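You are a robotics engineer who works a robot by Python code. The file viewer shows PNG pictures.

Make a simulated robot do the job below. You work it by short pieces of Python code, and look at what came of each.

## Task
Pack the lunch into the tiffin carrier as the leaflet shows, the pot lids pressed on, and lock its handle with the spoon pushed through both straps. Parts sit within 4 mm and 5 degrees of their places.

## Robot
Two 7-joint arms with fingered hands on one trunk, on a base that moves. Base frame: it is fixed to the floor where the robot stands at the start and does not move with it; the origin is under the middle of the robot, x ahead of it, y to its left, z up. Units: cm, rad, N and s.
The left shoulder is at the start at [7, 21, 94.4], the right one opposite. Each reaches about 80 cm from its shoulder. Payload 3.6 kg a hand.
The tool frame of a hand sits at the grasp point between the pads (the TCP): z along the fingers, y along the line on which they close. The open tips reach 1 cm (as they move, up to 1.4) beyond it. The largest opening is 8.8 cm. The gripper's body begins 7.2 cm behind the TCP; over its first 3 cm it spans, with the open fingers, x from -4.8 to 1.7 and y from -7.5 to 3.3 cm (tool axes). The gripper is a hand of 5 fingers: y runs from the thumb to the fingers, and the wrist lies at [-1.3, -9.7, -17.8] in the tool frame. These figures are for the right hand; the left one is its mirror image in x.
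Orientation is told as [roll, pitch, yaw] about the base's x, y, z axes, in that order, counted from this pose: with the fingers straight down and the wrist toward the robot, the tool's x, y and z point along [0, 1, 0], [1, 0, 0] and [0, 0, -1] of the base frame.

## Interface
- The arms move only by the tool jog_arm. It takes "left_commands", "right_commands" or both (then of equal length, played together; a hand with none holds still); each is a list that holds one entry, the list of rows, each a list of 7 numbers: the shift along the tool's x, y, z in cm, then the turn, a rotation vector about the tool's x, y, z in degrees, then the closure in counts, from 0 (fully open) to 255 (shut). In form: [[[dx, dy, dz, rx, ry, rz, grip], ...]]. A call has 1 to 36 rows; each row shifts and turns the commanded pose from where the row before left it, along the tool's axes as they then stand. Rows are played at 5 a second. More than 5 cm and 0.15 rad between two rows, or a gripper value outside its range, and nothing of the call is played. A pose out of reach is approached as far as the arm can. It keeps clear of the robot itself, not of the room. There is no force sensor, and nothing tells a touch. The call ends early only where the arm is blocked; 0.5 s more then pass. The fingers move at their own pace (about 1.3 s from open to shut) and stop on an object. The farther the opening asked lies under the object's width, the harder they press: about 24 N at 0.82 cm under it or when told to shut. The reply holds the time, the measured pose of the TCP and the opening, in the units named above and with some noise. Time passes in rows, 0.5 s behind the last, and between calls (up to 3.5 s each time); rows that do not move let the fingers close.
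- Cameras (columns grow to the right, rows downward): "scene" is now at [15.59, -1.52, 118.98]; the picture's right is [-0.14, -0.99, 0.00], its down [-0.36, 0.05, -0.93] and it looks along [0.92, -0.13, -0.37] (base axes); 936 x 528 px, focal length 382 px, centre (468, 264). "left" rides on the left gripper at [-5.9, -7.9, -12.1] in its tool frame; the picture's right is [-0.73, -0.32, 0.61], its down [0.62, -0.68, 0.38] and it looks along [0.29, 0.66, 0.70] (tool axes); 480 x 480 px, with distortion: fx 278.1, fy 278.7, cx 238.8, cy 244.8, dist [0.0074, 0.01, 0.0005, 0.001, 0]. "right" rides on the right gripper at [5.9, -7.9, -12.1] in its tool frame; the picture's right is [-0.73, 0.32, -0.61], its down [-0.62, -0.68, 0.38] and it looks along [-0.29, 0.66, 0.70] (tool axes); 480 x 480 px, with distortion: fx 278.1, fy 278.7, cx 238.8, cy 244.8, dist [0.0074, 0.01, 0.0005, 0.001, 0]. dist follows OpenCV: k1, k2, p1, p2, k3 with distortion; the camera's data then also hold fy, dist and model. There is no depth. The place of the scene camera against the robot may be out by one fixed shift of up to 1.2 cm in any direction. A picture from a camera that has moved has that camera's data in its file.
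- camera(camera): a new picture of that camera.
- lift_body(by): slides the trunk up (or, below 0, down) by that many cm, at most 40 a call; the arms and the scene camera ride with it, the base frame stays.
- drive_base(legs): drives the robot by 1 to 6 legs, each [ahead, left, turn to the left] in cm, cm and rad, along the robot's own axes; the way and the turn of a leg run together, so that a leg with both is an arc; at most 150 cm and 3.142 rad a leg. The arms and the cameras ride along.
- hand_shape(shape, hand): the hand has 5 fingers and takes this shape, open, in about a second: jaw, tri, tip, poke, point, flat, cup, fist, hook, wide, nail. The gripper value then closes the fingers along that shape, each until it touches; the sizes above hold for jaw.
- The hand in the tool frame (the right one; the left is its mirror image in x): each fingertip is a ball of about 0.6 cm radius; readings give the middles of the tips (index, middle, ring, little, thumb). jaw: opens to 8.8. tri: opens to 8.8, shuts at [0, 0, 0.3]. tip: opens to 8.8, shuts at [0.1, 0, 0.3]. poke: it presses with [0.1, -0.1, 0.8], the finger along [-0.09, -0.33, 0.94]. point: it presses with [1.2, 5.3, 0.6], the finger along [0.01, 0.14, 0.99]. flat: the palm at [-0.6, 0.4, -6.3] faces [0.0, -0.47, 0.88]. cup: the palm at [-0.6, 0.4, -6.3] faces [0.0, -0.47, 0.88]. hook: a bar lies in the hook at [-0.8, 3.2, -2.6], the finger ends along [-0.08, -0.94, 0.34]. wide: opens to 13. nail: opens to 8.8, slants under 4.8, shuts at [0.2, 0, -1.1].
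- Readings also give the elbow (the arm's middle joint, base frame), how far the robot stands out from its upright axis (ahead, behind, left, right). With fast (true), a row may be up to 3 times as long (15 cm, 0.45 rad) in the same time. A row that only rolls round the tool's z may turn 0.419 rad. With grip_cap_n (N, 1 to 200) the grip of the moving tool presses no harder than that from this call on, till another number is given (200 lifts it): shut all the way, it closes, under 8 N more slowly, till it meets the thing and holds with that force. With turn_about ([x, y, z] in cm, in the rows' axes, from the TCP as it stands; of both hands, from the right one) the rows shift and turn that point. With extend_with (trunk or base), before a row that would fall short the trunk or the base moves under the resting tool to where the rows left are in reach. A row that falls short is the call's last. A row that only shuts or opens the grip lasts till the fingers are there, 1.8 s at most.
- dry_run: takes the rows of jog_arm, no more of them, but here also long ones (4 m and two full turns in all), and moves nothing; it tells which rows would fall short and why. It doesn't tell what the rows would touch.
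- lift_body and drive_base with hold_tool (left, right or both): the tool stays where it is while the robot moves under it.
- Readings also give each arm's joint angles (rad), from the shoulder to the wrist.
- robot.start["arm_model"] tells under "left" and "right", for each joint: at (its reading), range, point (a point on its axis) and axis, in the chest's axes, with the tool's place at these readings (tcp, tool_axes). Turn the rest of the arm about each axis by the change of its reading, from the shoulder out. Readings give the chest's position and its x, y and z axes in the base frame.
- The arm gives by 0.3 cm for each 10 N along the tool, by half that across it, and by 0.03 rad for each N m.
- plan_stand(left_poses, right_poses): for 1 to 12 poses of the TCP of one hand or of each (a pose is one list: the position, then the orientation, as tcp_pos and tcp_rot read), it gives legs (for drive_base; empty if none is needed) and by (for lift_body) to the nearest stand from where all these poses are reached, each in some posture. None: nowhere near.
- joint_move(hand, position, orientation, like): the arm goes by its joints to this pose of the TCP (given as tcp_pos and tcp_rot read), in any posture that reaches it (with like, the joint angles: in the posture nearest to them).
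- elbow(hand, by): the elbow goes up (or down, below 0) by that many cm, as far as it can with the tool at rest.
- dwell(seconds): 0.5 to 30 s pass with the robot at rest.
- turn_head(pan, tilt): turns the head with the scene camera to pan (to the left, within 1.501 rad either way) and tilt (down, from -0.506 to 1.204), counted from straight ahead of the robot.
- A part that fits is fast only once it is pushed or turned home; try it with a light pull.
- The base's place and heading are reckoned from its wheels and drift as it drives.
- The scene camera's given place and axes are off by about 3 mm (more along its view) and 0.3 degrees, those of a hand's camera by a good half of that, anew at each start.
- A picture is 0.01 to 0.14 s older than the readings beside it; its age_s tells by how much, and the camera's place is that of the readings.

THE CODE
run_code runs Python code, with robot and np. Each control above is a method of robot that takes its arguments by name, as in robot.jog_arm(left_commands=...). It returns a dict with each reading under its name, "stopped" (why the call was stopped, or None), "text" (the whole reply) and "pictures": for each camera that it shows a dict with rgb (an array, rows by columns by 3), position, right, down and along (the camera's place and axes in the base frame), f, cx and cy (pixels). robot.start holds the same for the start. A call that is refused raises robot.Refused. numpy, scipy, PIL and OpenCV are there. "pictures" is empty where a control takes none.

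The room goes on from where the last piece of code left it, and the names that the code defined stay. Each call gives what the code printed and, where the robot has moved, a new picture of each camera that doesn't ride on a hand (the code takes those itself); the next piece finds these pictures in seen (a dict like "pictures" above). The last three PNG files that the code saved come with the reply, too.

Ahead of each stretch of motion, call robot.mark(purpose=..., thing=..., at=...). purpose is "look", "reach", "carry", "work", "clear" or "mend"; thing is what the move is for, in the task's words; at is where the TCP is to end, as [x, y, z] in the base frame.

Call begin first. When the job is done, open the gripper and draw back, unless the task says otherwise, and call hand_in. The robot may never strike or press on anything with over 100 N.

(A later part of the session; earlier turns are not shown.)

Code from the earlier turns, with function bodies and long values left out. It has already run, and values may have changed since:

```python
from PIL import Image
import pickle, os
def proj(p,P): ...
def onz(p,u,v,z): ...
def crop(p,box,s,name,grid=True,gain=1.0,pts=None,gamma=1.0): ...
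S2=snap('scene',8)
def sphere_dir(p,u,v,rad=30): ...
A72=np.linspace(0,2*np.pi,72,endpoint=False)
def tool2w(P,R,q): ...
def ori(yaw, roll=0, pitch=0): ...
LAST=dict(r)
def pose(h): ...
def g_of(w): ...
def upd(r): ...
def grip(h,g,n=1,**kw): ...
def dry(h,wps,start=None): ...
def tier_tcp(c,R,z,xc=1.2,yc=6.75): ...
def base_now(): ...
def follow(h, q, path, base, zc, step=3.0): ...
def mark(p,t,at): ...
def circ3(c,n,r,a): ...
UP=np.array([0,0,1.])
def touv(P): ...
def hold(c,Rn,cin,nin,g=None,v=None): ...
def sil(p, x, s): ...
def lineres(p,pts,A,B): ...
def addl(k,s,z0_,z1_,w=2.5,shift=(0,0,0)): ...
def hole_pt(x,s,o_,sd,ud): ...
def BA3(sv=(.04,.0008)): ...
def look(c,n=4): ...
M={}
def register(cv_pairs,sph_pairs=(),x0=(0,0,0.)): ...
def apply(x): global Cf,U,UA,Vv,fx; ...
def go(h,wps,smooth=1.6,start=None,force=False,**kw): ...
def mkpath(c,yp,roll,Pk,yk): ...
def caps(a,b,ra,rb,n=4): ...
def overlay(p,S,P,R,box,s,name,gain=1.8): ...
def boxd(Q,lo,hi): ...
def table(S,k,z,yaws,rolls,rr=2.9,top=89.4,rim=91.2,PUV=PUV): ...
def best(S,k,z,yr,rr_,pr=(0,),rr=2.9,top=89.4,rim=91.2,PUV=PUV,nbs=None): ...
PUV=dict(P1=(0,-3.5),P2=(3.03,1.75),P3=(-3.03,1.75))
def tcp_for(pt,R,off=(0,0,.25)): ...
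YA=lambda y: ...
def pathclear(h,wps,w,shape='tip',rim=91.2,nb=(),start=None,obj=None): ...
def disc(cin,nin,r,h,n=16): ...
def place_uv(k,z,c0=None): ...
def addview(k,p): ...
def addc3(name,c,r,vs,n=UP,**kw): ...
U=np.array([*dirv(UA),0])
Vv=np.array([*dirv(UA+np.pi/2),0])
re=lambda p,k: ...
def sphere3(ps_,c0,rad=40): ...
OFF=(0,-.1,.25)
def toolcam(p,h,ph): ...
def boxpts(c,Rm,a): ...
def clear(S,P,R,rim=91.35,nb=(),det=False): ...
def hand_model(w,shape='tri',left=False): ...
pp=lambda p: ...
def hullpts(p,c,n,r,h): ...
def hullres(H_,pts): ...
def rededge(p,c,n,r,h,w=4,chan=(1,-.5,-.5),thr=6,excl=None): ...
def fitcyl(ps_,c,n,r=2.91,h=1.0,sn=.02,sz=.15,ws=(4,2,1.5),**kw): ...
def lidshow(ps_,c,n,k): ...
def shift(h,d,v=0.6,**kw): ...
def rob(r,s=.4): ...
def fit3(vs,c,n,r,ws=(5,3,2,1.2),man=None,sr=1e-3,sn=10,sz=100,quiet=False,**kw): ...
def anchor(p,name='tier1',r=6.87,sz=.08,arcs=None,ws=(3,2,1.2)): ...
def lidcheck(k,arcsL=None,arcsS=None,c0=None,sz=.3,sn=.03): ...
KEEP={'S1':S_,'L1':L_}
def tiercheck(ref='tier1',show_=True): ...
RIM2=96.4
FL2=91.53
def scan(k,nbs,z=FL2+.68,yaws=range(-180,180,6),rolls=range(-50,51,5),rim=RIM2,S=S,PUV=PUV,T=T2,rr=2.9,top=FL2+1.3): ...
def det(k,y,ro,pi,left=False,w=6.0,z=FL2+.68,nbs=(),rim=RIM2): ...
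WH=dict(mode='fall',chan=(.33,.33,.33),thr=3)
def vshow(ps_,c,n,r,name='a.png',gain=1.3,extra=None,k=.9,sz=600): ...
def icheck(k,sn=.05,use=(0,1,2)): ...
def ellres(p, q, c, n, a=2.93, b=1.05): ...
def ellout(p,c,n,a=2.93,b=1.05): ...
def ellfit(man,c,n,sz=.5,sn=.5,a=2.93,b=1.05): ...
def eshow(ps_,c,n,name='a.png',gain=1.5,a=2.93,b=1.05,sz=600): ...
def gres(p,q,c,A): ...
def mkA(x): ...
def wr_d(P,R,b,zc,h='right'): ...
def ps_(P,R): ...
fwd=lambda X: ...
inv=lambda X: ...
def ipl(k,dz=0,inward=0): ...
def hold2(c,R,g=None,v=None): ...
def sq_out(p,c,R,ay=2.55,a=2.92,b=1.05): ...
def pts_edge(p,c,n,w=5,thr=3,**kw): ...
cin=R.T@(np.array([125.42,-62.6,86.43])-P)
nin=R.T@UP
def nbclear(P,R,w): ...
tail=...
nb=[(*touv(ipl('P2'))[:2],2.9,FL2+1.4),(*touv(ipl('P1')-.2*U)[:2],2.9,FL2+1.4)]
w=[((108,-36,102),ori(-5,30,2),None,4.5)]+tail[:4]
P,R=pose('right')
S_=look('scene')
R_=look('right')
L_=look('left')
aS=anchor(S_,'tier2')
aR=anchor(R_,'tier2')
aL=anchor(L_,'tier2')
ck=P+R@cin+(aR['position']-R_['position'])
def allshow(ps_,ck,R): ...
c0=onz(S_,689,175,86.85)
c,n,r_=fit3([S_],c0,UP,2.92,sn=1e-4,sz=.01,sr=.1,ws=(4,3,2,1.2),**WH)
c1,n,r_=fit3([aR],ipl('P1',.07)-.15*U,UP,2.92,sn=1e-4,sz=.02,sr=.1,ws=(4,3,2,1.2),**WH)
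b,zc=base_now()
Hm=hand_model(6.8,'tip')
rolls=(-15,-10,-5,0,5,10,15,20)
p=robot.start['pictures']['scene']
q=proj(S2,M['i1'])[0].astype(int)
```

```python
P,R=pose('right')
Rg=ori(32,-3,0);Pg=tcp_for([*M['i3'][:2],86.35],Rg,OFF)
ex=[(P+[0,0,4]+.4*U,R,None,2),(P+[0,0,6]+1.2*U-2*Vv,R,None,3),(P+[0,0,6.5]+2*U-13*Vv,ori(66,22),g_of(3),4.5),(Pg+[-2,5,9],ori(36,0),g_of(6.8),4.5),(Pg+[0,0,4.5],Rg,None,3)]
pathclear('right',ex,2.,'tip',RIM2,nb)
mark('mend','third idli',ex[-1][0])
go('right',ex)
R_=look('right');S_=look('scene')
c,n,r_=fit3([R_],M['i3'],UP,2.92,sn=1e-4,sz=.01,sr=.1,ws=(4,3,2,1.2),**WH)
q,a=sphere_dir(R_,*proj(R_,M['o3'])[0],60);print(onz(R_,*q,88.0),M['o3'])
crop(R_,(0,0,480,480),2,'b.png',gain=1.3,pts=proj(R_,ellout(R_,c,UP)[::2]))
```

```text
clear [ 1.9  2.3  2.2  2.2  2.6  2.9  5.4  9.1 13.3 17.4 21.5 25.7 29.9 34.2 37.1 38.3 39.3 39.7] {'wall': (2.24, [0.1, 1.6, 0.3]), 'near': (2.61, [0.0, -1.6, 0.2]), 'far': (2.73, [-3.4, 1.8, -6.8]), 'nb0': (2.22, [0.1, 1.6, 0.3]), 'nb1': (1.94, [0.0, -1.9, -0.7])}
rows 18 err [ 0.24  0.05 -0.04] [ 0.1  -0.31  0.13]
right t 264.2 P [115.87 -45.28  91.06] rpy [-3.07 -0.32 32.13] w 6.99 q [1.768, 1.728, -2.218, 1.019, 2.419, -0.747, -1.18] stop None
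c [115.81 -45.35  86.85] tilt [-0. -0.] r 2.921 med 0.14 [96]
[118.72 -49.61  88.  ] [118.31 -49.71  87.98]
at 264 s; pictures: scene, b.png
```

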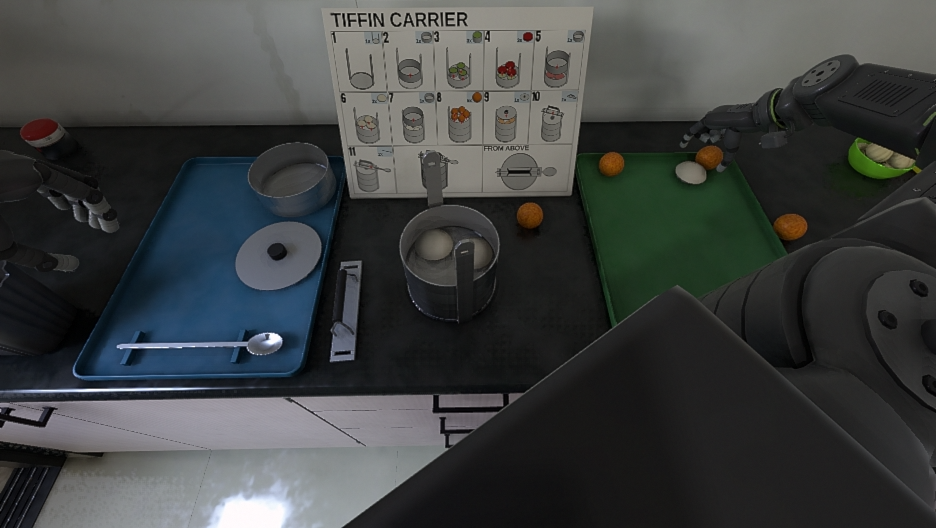

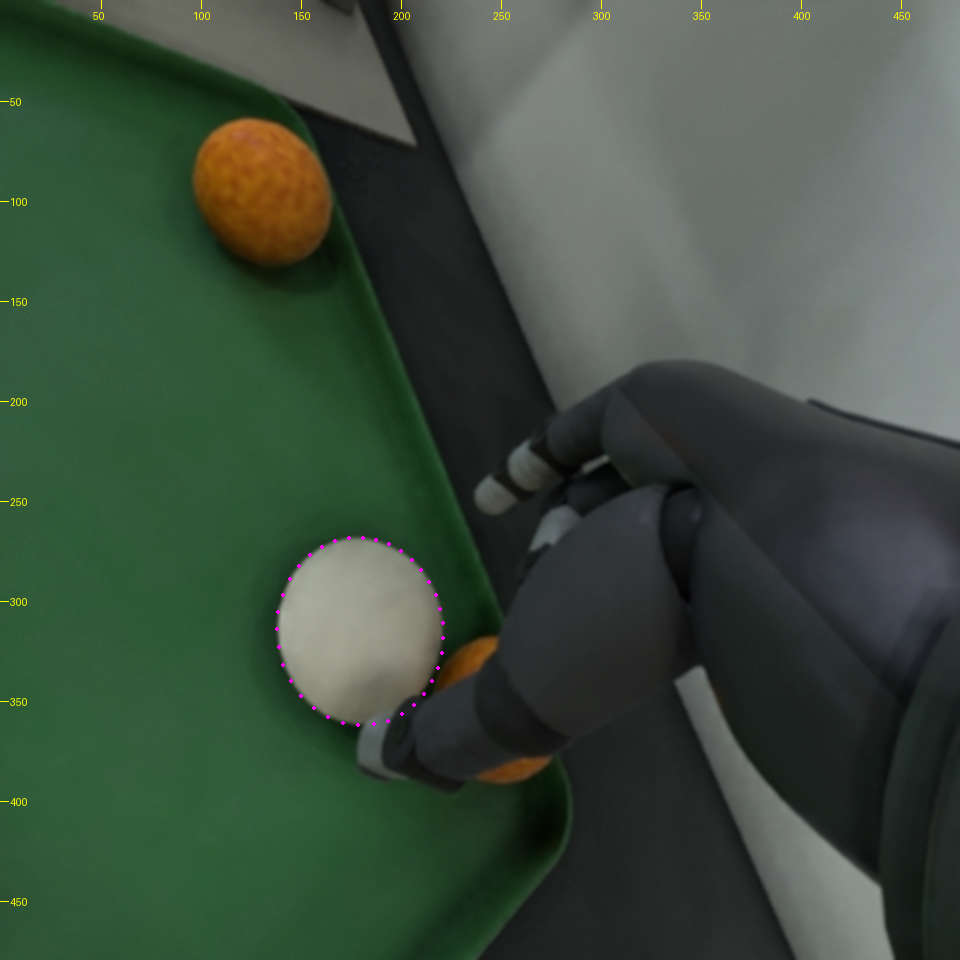

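```python
print([np.round(onz(R_,u,v,z),1) for u,v,z in ((198,215,85.8),(216,215,86.8))])
M['i3']=np.array([115.78,-45.36,86.85]);Pg=tcp_for([*M['i3'][:2],86.33],Rg,OFF)
mark('mend','third idli',Pg)
go('right',[(Pg+[0,0,1.3],Rg,g_of(6.5),1.6),(Pg,Rg,None,.7)])
R_=look('right');P,R=pose('right')
c,n,r_=fit3([R_],M['i3'],UP,2.92,sn=1e-4,sz=.01,ws=(3,2,1.2),**WH);print(R.T@(c-P),[tool2w(P,R,np.array([t]))[0] for t in LAST['right_fingertips']][::4])
grip('right',255,grip_cap_n=4.5)
R0=look('right');P,R=pose('right')
c2,n,r_=fit3([R0],c,UP,2.92,sn=1e-4,sz=.01,ws=(3,2,1.2),**WH);print(R.T@(c2-P))
eshow((R_,R0),c,UP)
```

```text
[array([121.3, -38.9,  85.8]), array([122.2, -39.5,  86.8])]
rows 6 err [-0.28  0.18  0.03] [-0.21 -0.16  0.16]
right t 265.9 P [115.58 -45.12  86.61] rpy [-3.27 -0.02 32.16] w 6.68 q [1.798, 1.611, -2.548, 0.935, 2.859, -0.651, -1.45] stop None
c [115.63 -45.4   86.85] tilt [-0.  0.] r 2.920 med 0.09 [55]
[-0.28 -0.1  -0.23] [array([118.91, -43.04,  86.28]), array([112.27, -47.22,  86.27])]
w 4.82 [[0.03, 2.89, 0.29], [-0.7, -0.22, -4.7], [-2.08, -0.62, -5.23], [-3.0, -0.57, -5.69], [0.02, -3.05, 0.33]] None
c [115.76 -45.29  86.85] tilt [0. 0.] r 2.920 med 0.30 [43]
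[-0.26  0.08 -0.24]
at 268 s; pictures: scene, a.png
```

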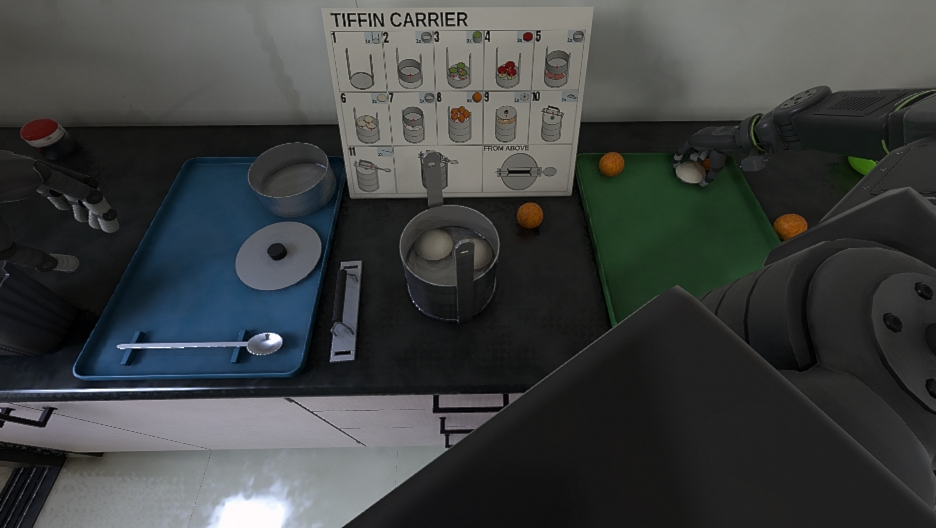

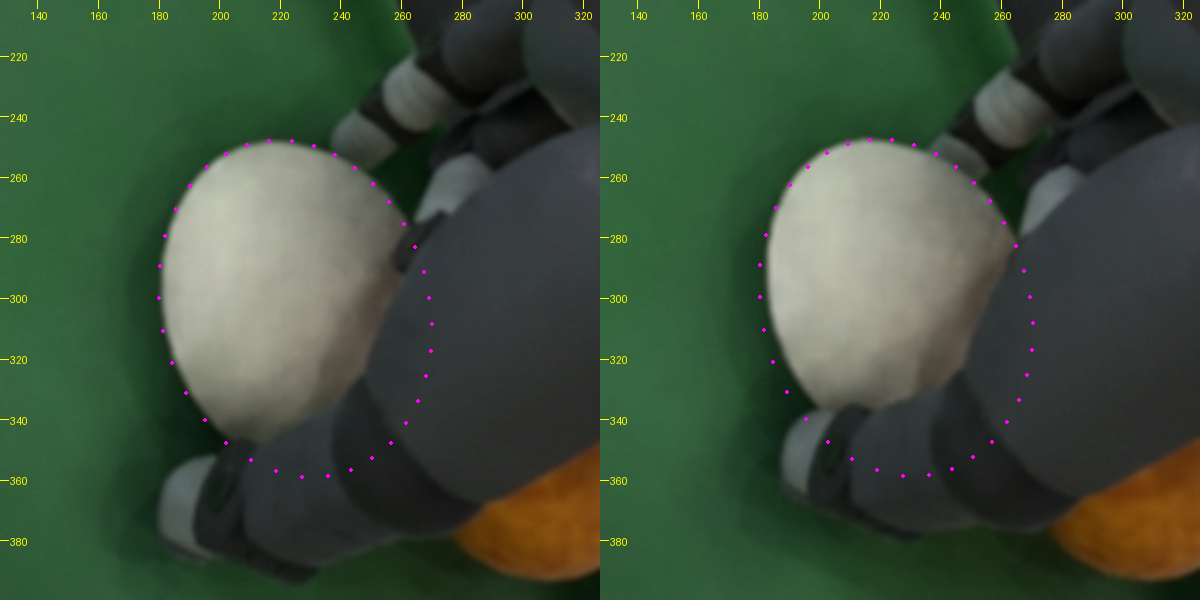

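```python
cin=np.array([-0.27,-0.03,-0.23]);nin=R.T@UP
Rp3=ori(YA(60),8,0)
w=[(P+[-.5,.7,3],R,None,1.5),(np.array([107,-28,92.5]),ori(52,0),None,4),hold2(ipl('P3',7.3)+1.8*U-13.5*Vv,Rp3,None,4)]
tail=[hold2(ipl('P3',6.9)+1.5*U-2*Vv,Rp3,None,3),hold2(ipl('P3',5,.6),Rp3,None,1.6),hold2(ipl('P3',1.5,.15),Rp3,None,1.3)]
pathclear('right',w+tail+[hold2(ipl('P3',.1),Rp3)],4.8,'tip',RIM2,nb,obj=disc(cin+nin*.5,nin,2.93,1.2))
mark('carry','third idli',tail[-1][0])
go('right',w)
R1_=look('right');P,R=pose('right');eshow((R1_,),P+R@cin,R@nin);print(LAST['right_fingertips'])
```

```text
clear [38.8 38.6 37.7 35.6 33.  29.1 25.1 21.1 17.2 13.5 10.   6.7  3.6  2.3  2.2  2.   2.5  2.2  1.5  0.7  0.5  0.2  0.2] {'wall': (0.25, [2.7, -0.0, 0.3]), 'near': (1.12, [1.8, -2.1, 0.4]), 'far': (4.63, [-3.4, 1.8, -6.8]), 'nb0': (0.24, [-3.0, 1.1, -0.6]), 'nb1': (0.17, [-3.0, -1.2, -0.6])}
rows 14 err [ 0.35 -0.11  0.19] [ 0.03  0.36 -0.1 ]
right t 271.8 P [97.02 -9.35 99.88] rpy [ 8.35  0.07 72.89] w 4.27 q [1.461, 1.791, -1.641, 2.285, 1.831, -0.843, -0.365] stop None
[[0.05, 2.72, 0.38], [-0.7, -0.22, -4.7], [-2.04, -0.54, -5.3], [-3.14, -0.6, -5.79], [0.04, -2.8, 0.28]]
at 272 s; pictures: scene, a.png
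```

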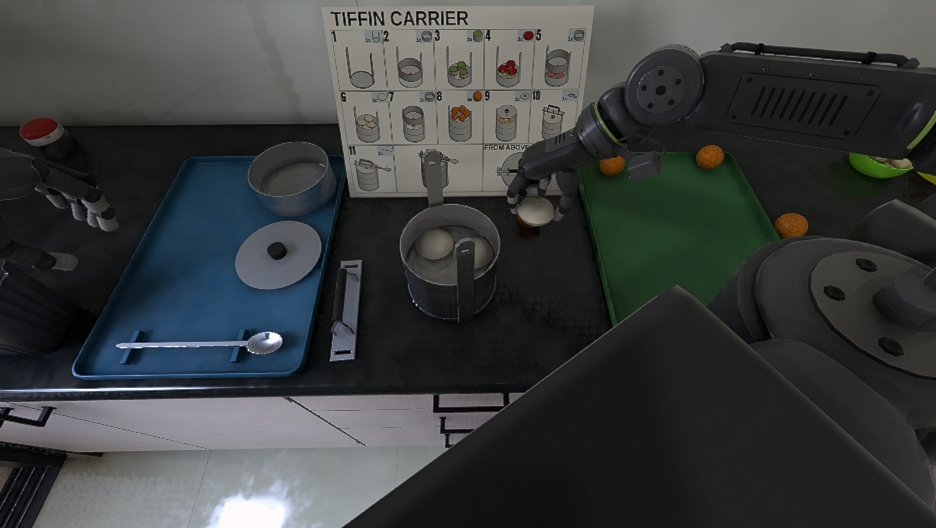

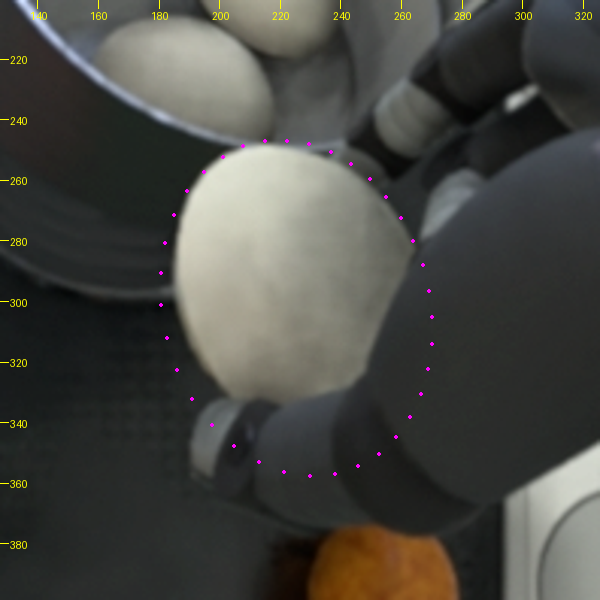

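```python
cin=np.array([-0.36,-0.03,-0.3])
tail=[hold2(ipl('P3',6.9)+1.5*U-2*Vv,Rp3,None,3),hold2(ipl('P3',5,.6),Rp3,None,1.6),hold2(ipl('P3',1.6,.1),Rp3,None,1.3)]
go('right',tail)
P,R=pose('right');S_=look('scene');R_=look('right');L_=look('left')
aS=anchor(S_,'tier2');aR=anchor(R_,'tier2');aL=anchor(L_,'tier2');ck=P+R@cin+(aR['position']-R_['position']);print('\nkin',touv(P+R@cin)-touv(ipl('P3')),touv(ck)-touv(ipl('P3')))
_sq=sq_out
def sq_out(p,c,R,ay=2.45,a=2.92,b=1.05):return _sq(p,c,R,ay,a,b)
allshow((aS,aR,aL),ck,R)
```

```text
rows 10 err [-0.16  0.1   0.01] [ 0.26  0.   -0.03]
right t 274.2 P [91.72  3.61 93.94] rpy [ 8.08 -0.25 72.97] w 4.21 q [1.278, 1.342, -1.709, 2.389, 1.051, -0.682, 0.475] stop None
anchor [ 0.11 -0.05 -0.03] anchor [ 0.02 -0.11 -0.11] anchor [ 0.08 -0.07 -0.01] 
kin [-0.05  0.08  1.61] [-0.06 -0.03  1.5 ]
at 274 s; pictures: scene, a.png, b.png
```

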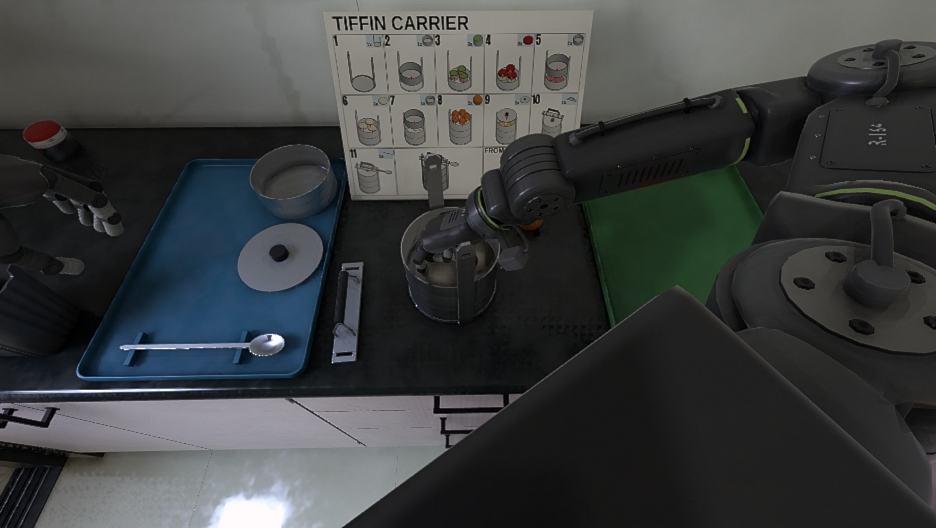

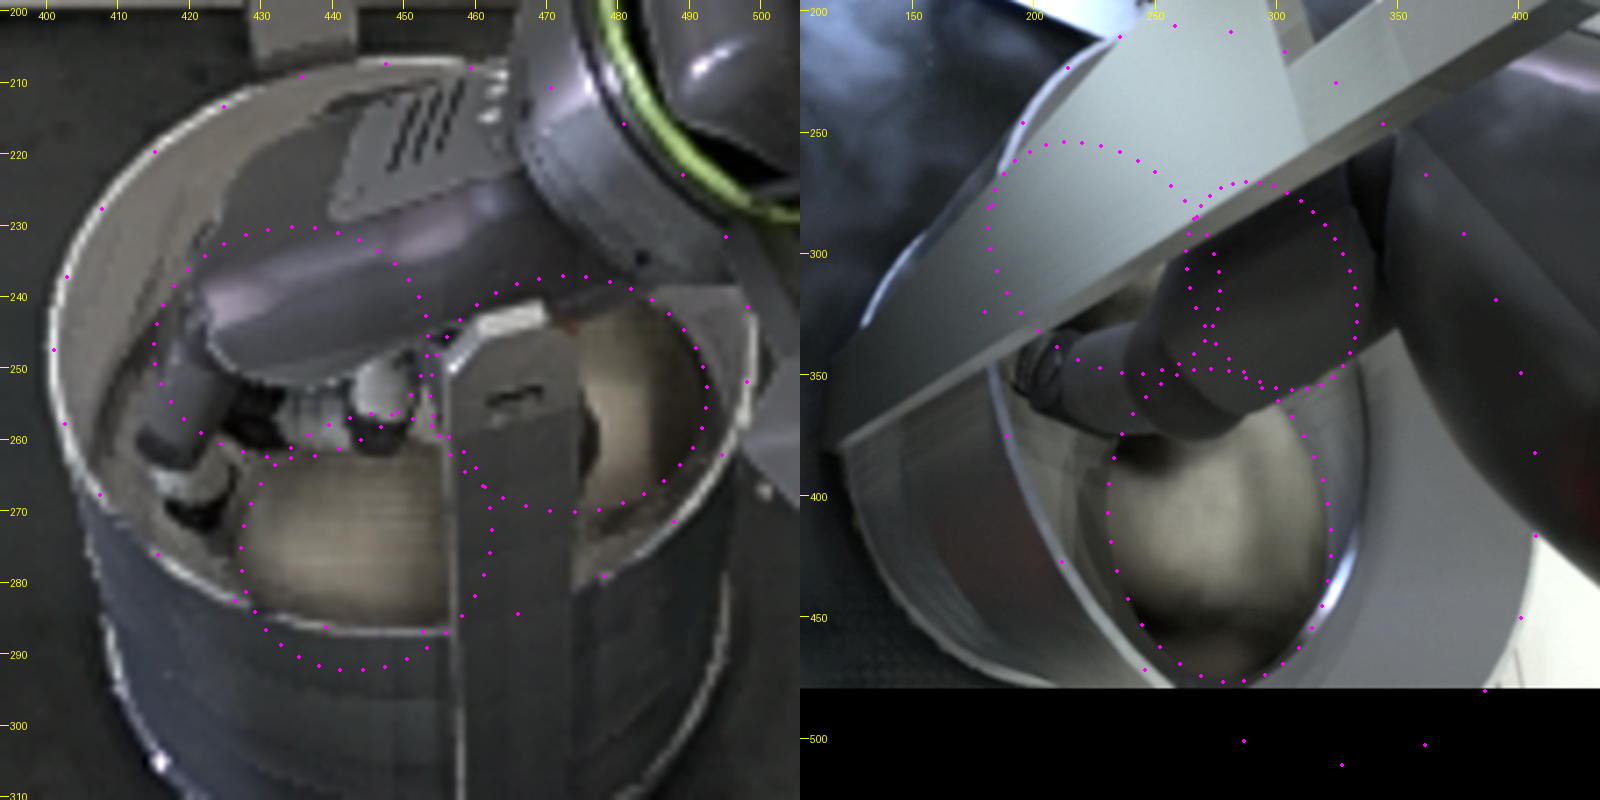

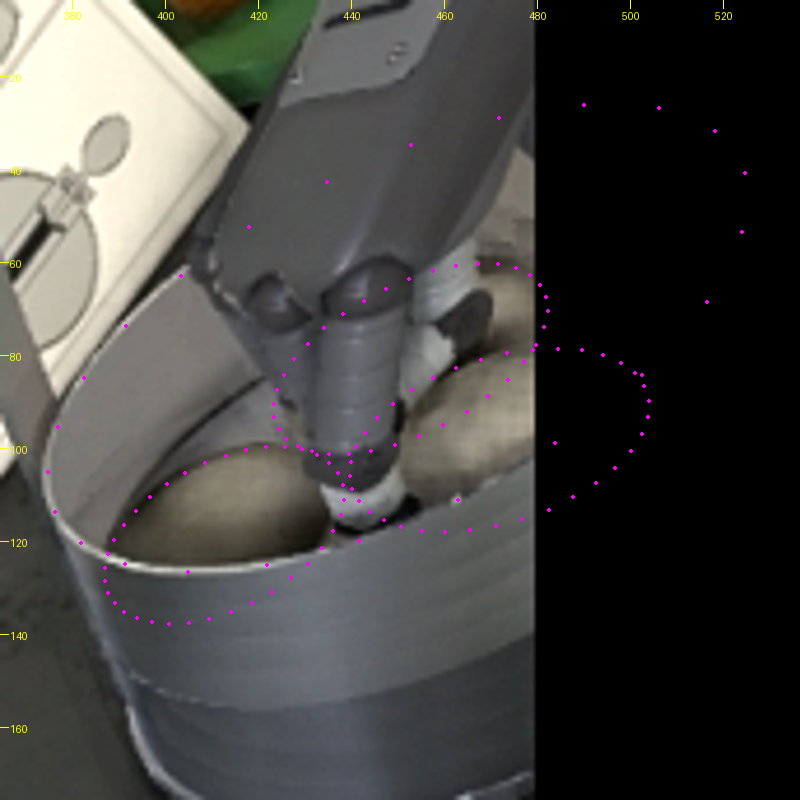

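```python
d=0.05*U+[0,0,-1.38]
mark('carry','third idli',P+d)
go('right',[(P+d*[1,1,.6],R,None,.7),(P+d,R,None,.5)],start=(P,R),smooth=1.2)
mark('clear','third idli',P+d+[0,0,6])
grip('right',g_of(6.3))
P,R=pose('right')
W1=np.array([103.,-15.,99.]);Rw=ori(70,5)
ex=[(P+[0,0,2.5],R,None,1.2),(P+[0,0,5.5]+.5*U,R,None,2),(P+[0,0,7]+1.6*U-2*Vv,R,None,3),(P+[0,0,7.2]+2.5*U-11*Vv,R,None,4),(W1,Rw,None,4)]
pathclear('right',ex,6.4,'tip',RIM2)
go('right',ex)
S_=look('scene');L_=look('left');R_=look('right');aS=anchor(S_,'tier2');aL=anchor(L_,'tier2');aR=anchor(R_,'tier2');print()
ims=[]
for p in (aS,aR,aL):
    q=proj(p,circ3(M['tier2']-[0,0,2],UP,6.87,A72));u0,v0=((q.max(0)+q.min(0))/2).astype(int);hw=int(max(np.ptp(q,axis=0))*.6)
    crop(p,(u0-hw,v0-hw,u0+hw,v0+hw),800/(2*hw)+1e-6,'t.png',gain=1.8,pts=np.vstack([proj(p,ellout(p,ipl(k,.07),UP)[::2]) for k in PUV]));ims.append(np.array(Image.open('t.png'))[:800,:800])
os.remove('t.png');Image.fromarray(np.hstack(ims[:2])).save('a.png');Image.fromarray(ims[2]).save('b.png')
```

```text
rows 4 err [ 0.06 -0.15  0.03] [-0.09 -0.08 -0.07]
right t 275.3 P [91.82  3.47 92.59] rpy [ 7.98 -0.18 72.9 ] w 4.21 q [1.244, 1.33, -1.721, 2.365, 1.007, -0.654, 0.483] stop None
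w 6.22 [[0.0, 3.66, 0.35], [-0.68, -0.27, -3.94], [-2.05, -0.59, -4.69], [-3.02, -0.67, -5.17], [0.06, -3.77, 0.23]] None
clear [0.3 0.3 0.4 1.  2.2 2.3 3.9 2.4 4.6 7.6 8.9] {'wall': (0.26, [0.6, 4.1, -2.8]), 'near': (1.1, [0.0, -4.1, -1.5]), 'far': (4.69, [-3.4, 1.8, -6.8])}
rows 11 err [ 0.03  0.17 -0.  ] [-0.01 -0.12  0.03]
right t 279.8 P [103.03 -14.83  99.  ] rpy [ 4.88 -0.03 70.03] w 6.22 q [1.363, 1.803, -1.576, 2.056, 1.962, -0.841, -0.628] stop None
anchor [ 0.13 -0.05 -0.05] anchor [ 0.05 -0.02  0.01] anchor [-0.12 -0.    0.02]
at 280 s; pictures: scene, a.png, b.png
```

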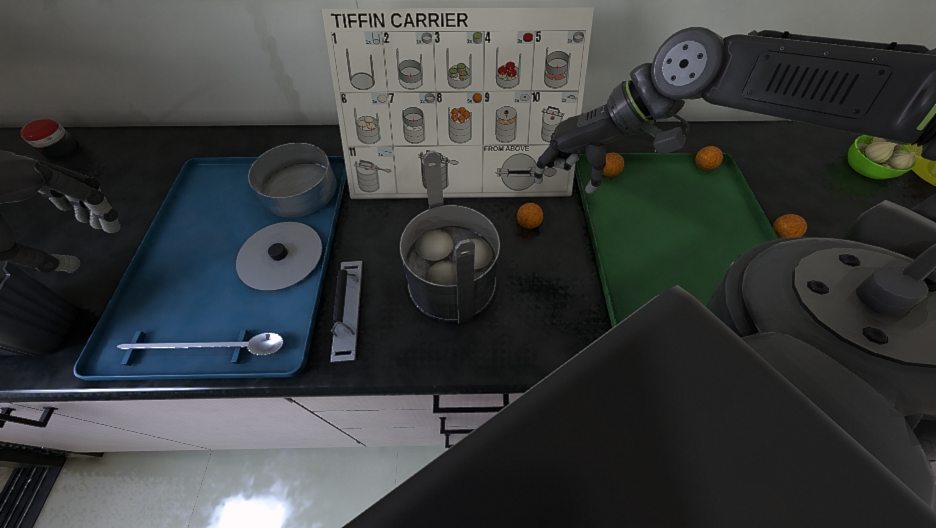

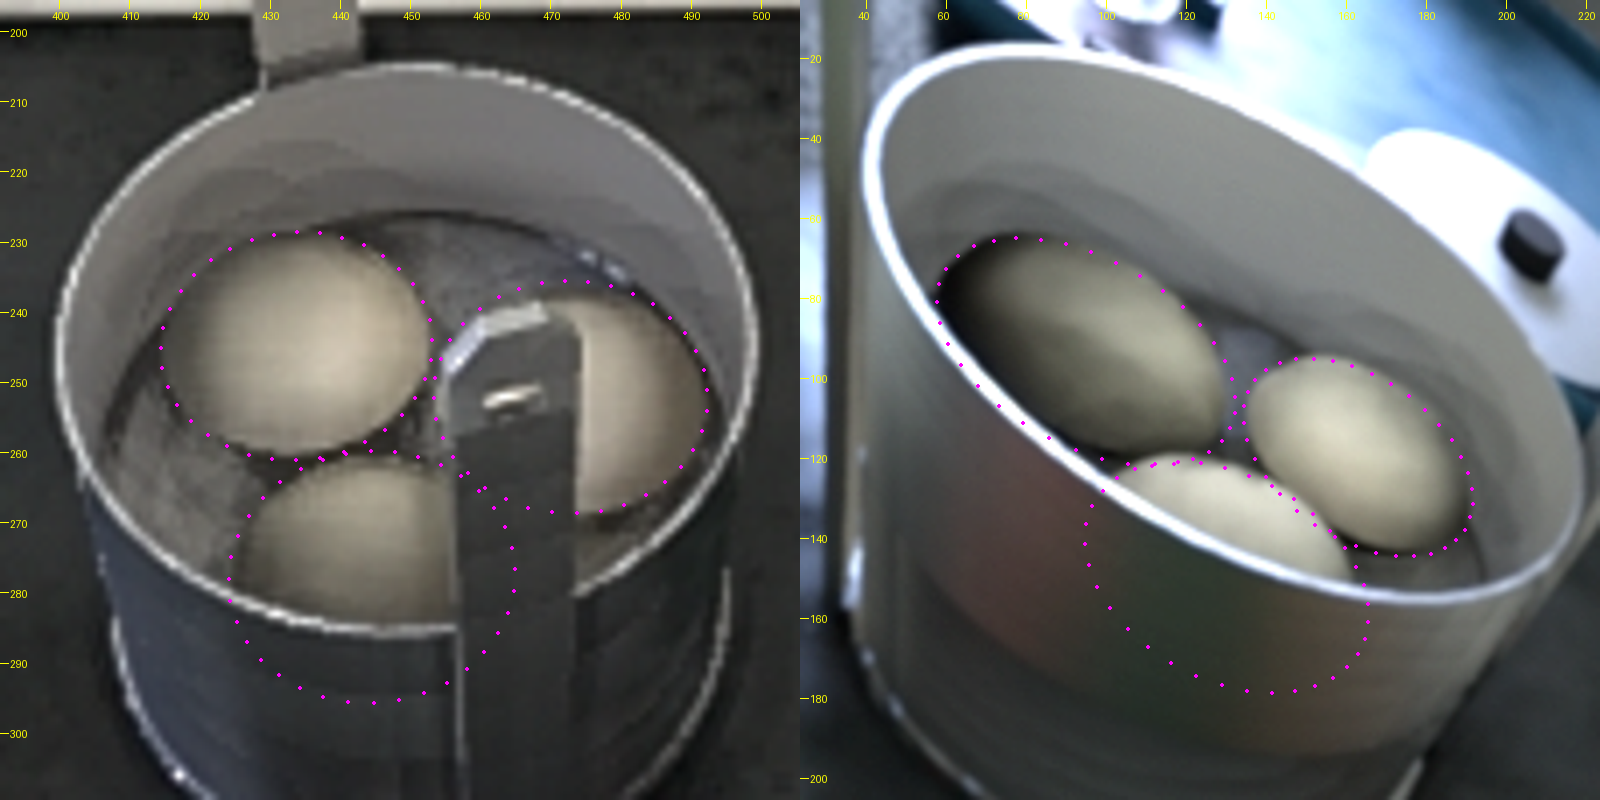

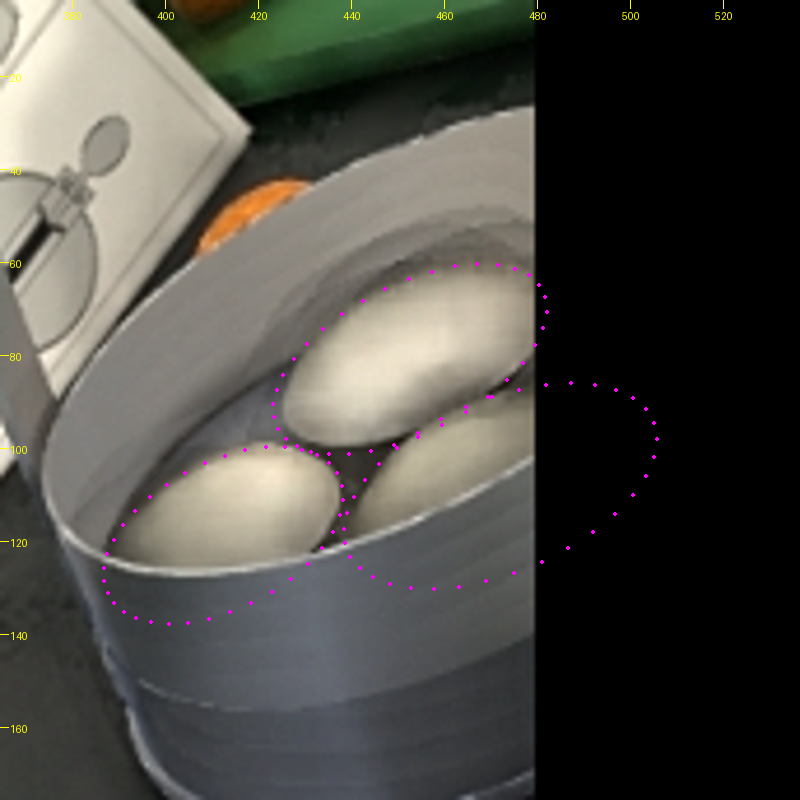

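```python
b,zc=base_now();qL=np.array(LAST['left_joint angles']);PL,RL=pose('left');print(b,zc,PL)
c,n,r_=fit3([aS,aL],M['t3'],UP,6.87,sn=1e-4,sz=.05);print(c-M['t3']);M['t3']=c
cinT=np.array([2.36,6.6,-1.1]);ninT=np.array([0.03,0.19,-0.98]);ninT/=np.linalg.norm(ninT)
C2=M['tier2'].copy()
for yaw in (-15,-5,5,15):
    R=ori(yaw);Pp=tier_tcp(M['t3'],R,88.55)
    w=[(Pp+[-3,0,7],R),(Pp,R),(Pp+[-1.5,0,8],R),hold(C2+16*Vv+[0,0,6.8],ori(-58),cinT,ninT)[:2],hold(C2+[0,0,6.4],ori(-58),cinT,ninT)[:2],hold(C2+[0,0,5.],ori(-58),cinT,ninT)[:2],hold(C2+[0,0,10],ori(-58),cinT,ninT)[:2]]
    f=follow('left',qL,[(PL,RL)]+w,b,zc);print(yaw,round(wr_d(Pp,R,b,zc,'left'),1),f[:2],np.round(f[2],2),dry('left',w).split('\n')[0][:150])
```

```text
(np.float64(52.0), np.float64(0.6), 0.517) 121.94 [ 86.24  34.66 112.42]
c [117.92  30.4   91.17] tilt [0. 0.] r 6.870 med 0.10 [120, 76]
[-0.03  0.01  0.  ]
-15 58.1 (np.float64(0.01), np.float64(0.25)) [ 1.26  0.31 -1.35  2.02  1.22 -0.98  0.13] every row is in reach
-5 57.0 (np.float64(0.02), np.float64(0.24)) [ 1.28  0.32 -1.37  2.02  1.23 -0.96  0.14] every row is in reach
5 56.6 (np.float64(0.01), np.float64(0.24)) [ 1.32  0.32 -1.4   2.02  1.24 -0.92  0.15] every row is in reach
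15 56.8 (np.float64(0.01), np.float64(0.24)) [ 1.36  0.33 -1.45  2.02  1.26 -0.88  0.17] every row is in reach
at 280 s; pictures: scene
```

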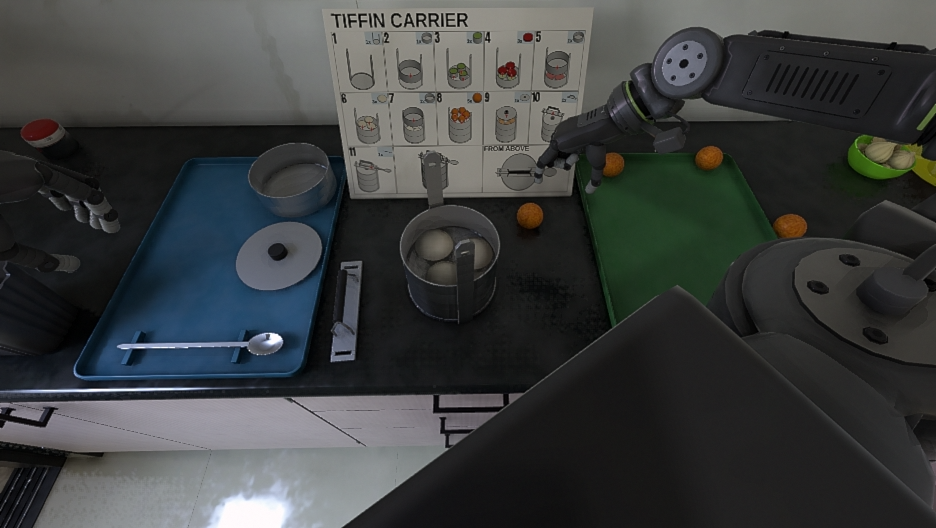

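```python
R=ori(-5);Pp=tier_tcp(M['t3'],R,88.58)
mark('reach','third tier',Pp)
go('left',[(Pp+[-4,1,8],R,g_of(3.4),4.5),(Pp+[0,0,4.6],R,None,2.5)])
L_=look('left');KEEP['L6']=L_
c,n,r_=fit3([L_],M['t3'],UP,6.87,sn=1e-4,sz=.03);print(c-M['t3'])
assert np.linalg.norm(c-M['t3'])<.5
Pp=tier_tcp(c,R,88.58)
go('left',[(Pp,R,None,1.6)])
grip('left',255,grip_cap_n=200)
P,R=pose('left')
mark('carry','third tier',P+[-3,1,9])
go('left',[(P+[0,0.2,2],R,None,1),(P+[-1,.6,5],R,None,2.5),(P+[-4,1,9.5],R,None,3)])
P,R=pose('left');L_=look('left');S_=look('scene')
c,n,r_=fit3([L_,S_],P+R@cinT,R@ninT,6.87,ws=(8,5,3,2,1.2));print(R.T@(c-P),R.T@n)
vshow((L_,S_),c,n,6.87,gain=1.5,k=.7,sz=800)
```

```text
rows 10 err [ 0.03  0.18 -0.19] [ 0.11  0.22 -0.23]
left t 282.3 P [111.12  29.97  92.99] rpy [ 0.1   0.23 -5.23] w 3.23 q [1.243, 0.108, -1.311, 0.941, 1.038, -0.92, 0.232] stop None
c [117.8   30.59  91.17] tilt [-0.  0.] r 6.870 med 0.02 [66]
[-0.11  0.2   0.  ]
rows 5 err [ 0.1  -0.22  0.1 ] [ 0.03 -0.27  0.23]
left t 283.7 P [111.07  29.77  88.68] rpy [ 0.05 -0.27 -4.77] w 3.23 q [1.175, 0.077, -1.319, 0.866, 1.0, -0.829, 0.215] stop None
w 0.0 [[-0.57, 0.35, 0.48], [0.85, 0.01, 0.22], [2.34, -0.1, 0.06], [3.63, 0.09, -1.05], [-0.12, -0.61, 0.19]] None
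rows 7 err [ 0.03  0.15 -0.06] [ 0.04 -0.03  0.23]
left t 287.5 P [107.06  30.89  98.08] rpy [ 0.1  -0.28 -4.63] w 0.0 q [1.276, 0.298, -1.288, 1.297, 1.009, -1.063, 0.391] stop None
c [113.73  32.66  99.49] tilt [9.51 0.54] r 6.870 med 0.19 [65, 53]
[ 2.3   6.51 -1.38] [ 0.02  0.17 -0.99]
at 287 s; pictures: scene, a.png
```

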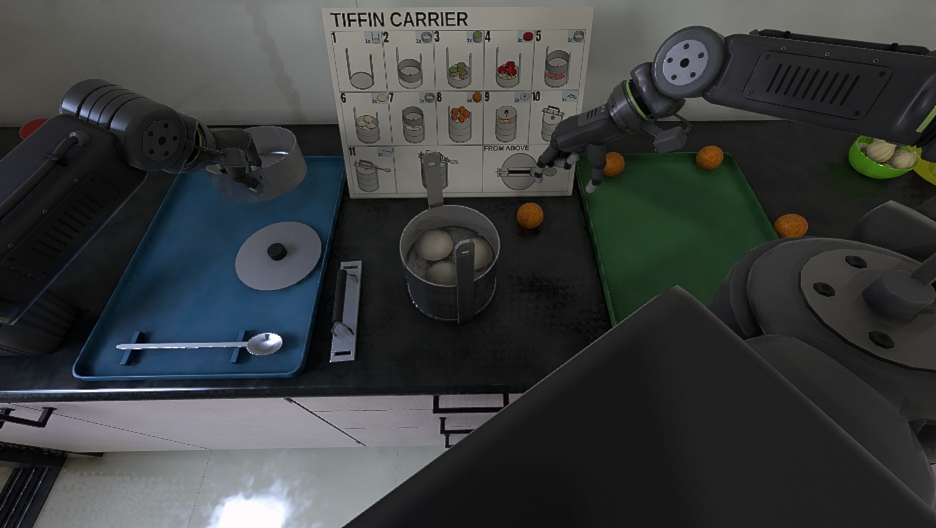

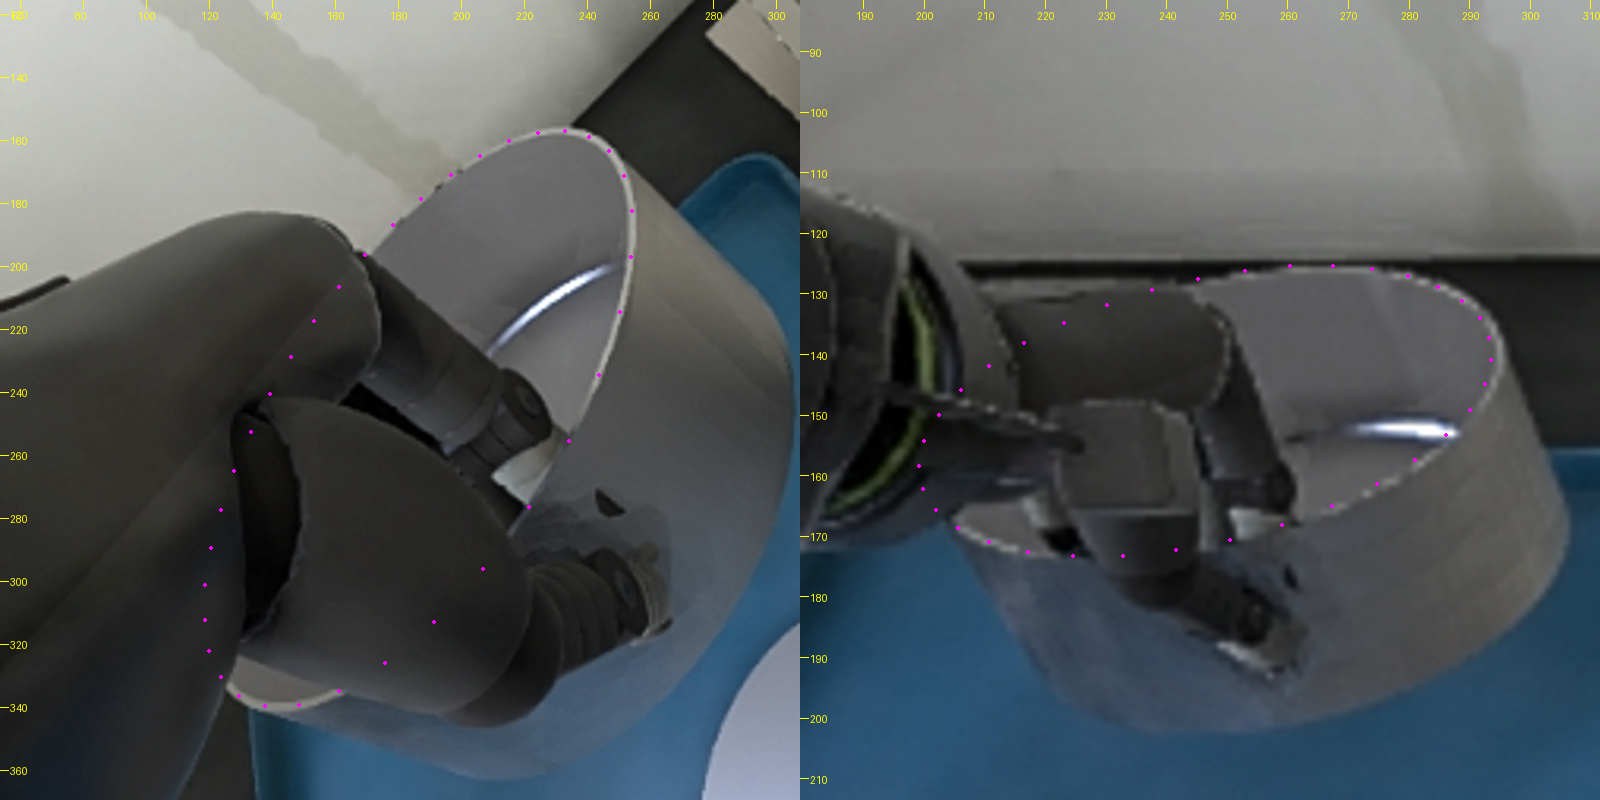

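```python
cin=R.T@(c-P);nin=R.T@n
Rn=ori(-58);C=np.array([*M['tier2'][:2],103.0])
w=[hold((104,29,102),ori(-28),cin,nin,None,3),hold(C+15*Vv+[0,0,.4],Rn,cin,nin,None,3.5),hold(C+4.5*Vv+.1*U,Rn,cin,nin,None,2.5)]
pathclear('left',w+[hold(C,Rn,cin,nin,None,1),hold(C-[0,0,1.5],Rn,cin,nin,None,1)],0.2,'jaw',96.4)
mark('carry','third tier',w[-1][0])
go('left',w)
c,n,V=tiercheck('tier2')
for p in V:anchor(p,'tier2')
```

```text
clear [20.5 21.2 20.2 19.2 17.6 15.7 14.2 13.  11.5  9.4  7.4  5.5  4.2  3.7  3.4  3.3  2.9  2.5  1.9  1.6] {'wall': (1.63, [-0.0, -0.7, 0.2]), 'near': (2.48, [-0.9, 2.3, -6.0]), 'far': (8.02, [3.4, 1.8, -6.8])}
rows 14 err [-0.09 -0.18  0.12] [-0.07  0.17 -0.11]
left t 290.7 P [ 89.32  10.65 100.61] rpy [  1.23  -9.69 -58.2 ] w 0.0 q [1.168, 0.436, -1.326, 2.047, 1.25, -0.974, -0.005] stop None
c [ 94.51   6.69 103.18] tilt [-0.63 -0.67] r 6.870 med 0.25 [63, 86, 6]
uv [ -0.15   4.47 103.18] in hand [ 2.36  6.45 -1.45] [ 0.01  0.17 -0.99]
anchor [ 0.16  0.09 -0.02] anchor [ 0.1  -0.03 -0.01] anchor [-0.06 -0.03 -0.01]
at 291 s; pictures: scene, a.png
```

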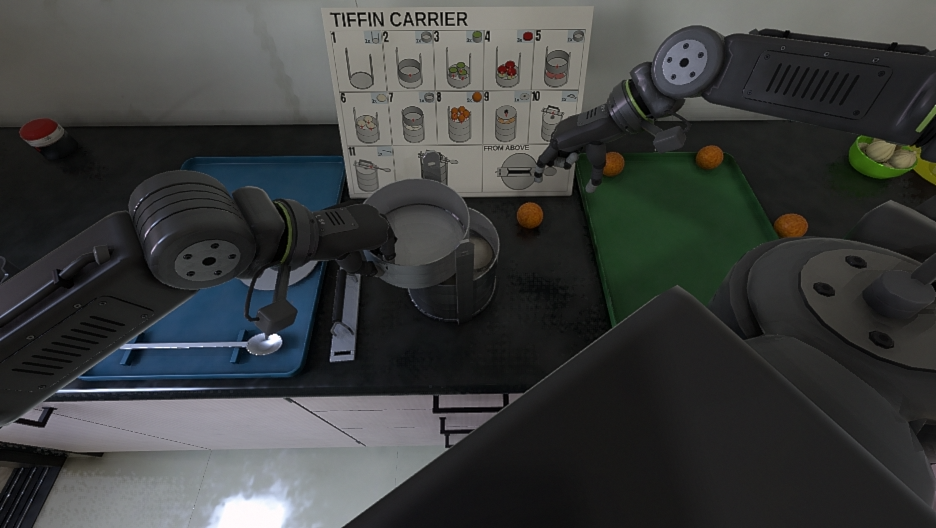

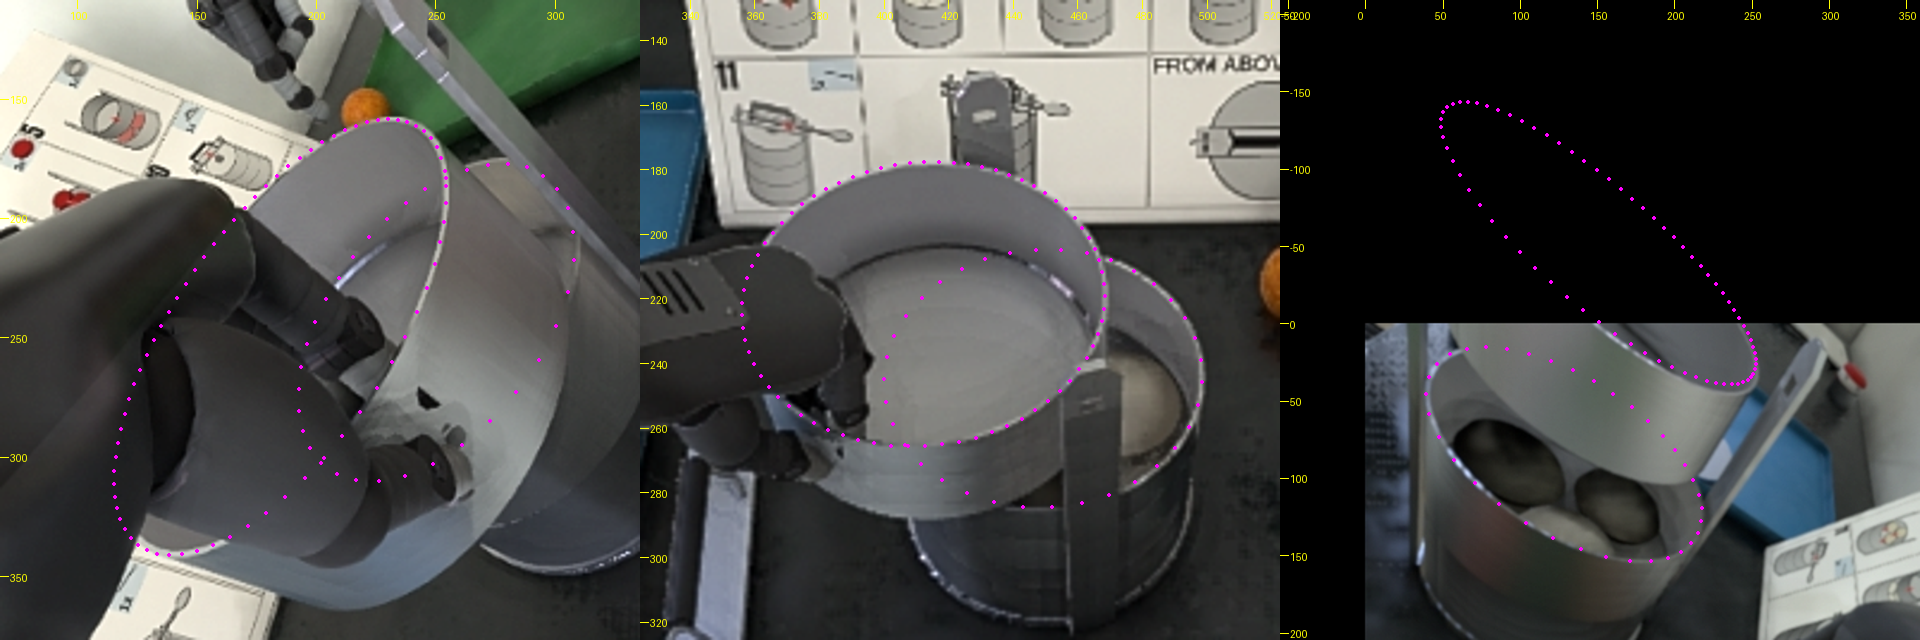

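```python
P,R=pose('left')
d=0.0*U-4.42*Vv+[0,0,-.2]
mark('carry','third tier',P+d)
go('left',[(P+d,R,None,1.0)],start=(P,R))
c,n,V=tiercheck('tier2')
A=[anchor(p,'tier2') for p in V];print()
c,n,_=fit3(A,c,n,6.87,ws=(3,2,1.2));print(touv(c)-touv(M['tier2']))
```

```text
rows 7 err [0.05 0.06 0.05] [-0.05 -0.05 -0.02]
left t 292.5 P [ 90.36   6.4  100.47] rpy [  1.25  -9.76 -58.22] w 0.0 q [1.168, 0.3, -1.353, 1.991, 1.159, -0.991, 0.087] stop None
c [ 95.58   2.26 102.99] tilt [-1.29  1.54] r 6.870 med 0.32 [45, 82, 44]
uv [ -0.11  -0.09 102.99] in hand [ 2.28  6.6  -1.38] [ 0.02  0.14 -0.99]
anchor [ 0.1  -0.   -0.01] anchor [ 0.09 -0.06  0.01] anchor [-0.06  0.   -0.02] 
c [ 95.55   2.27 103.  ] tilt [-0.64  1.34] r 6.870 med 0.26 [42, 63, 51]
[ 0.02 -0.11  6.6 ]
at 293 s; pictures: scene, a.png
```

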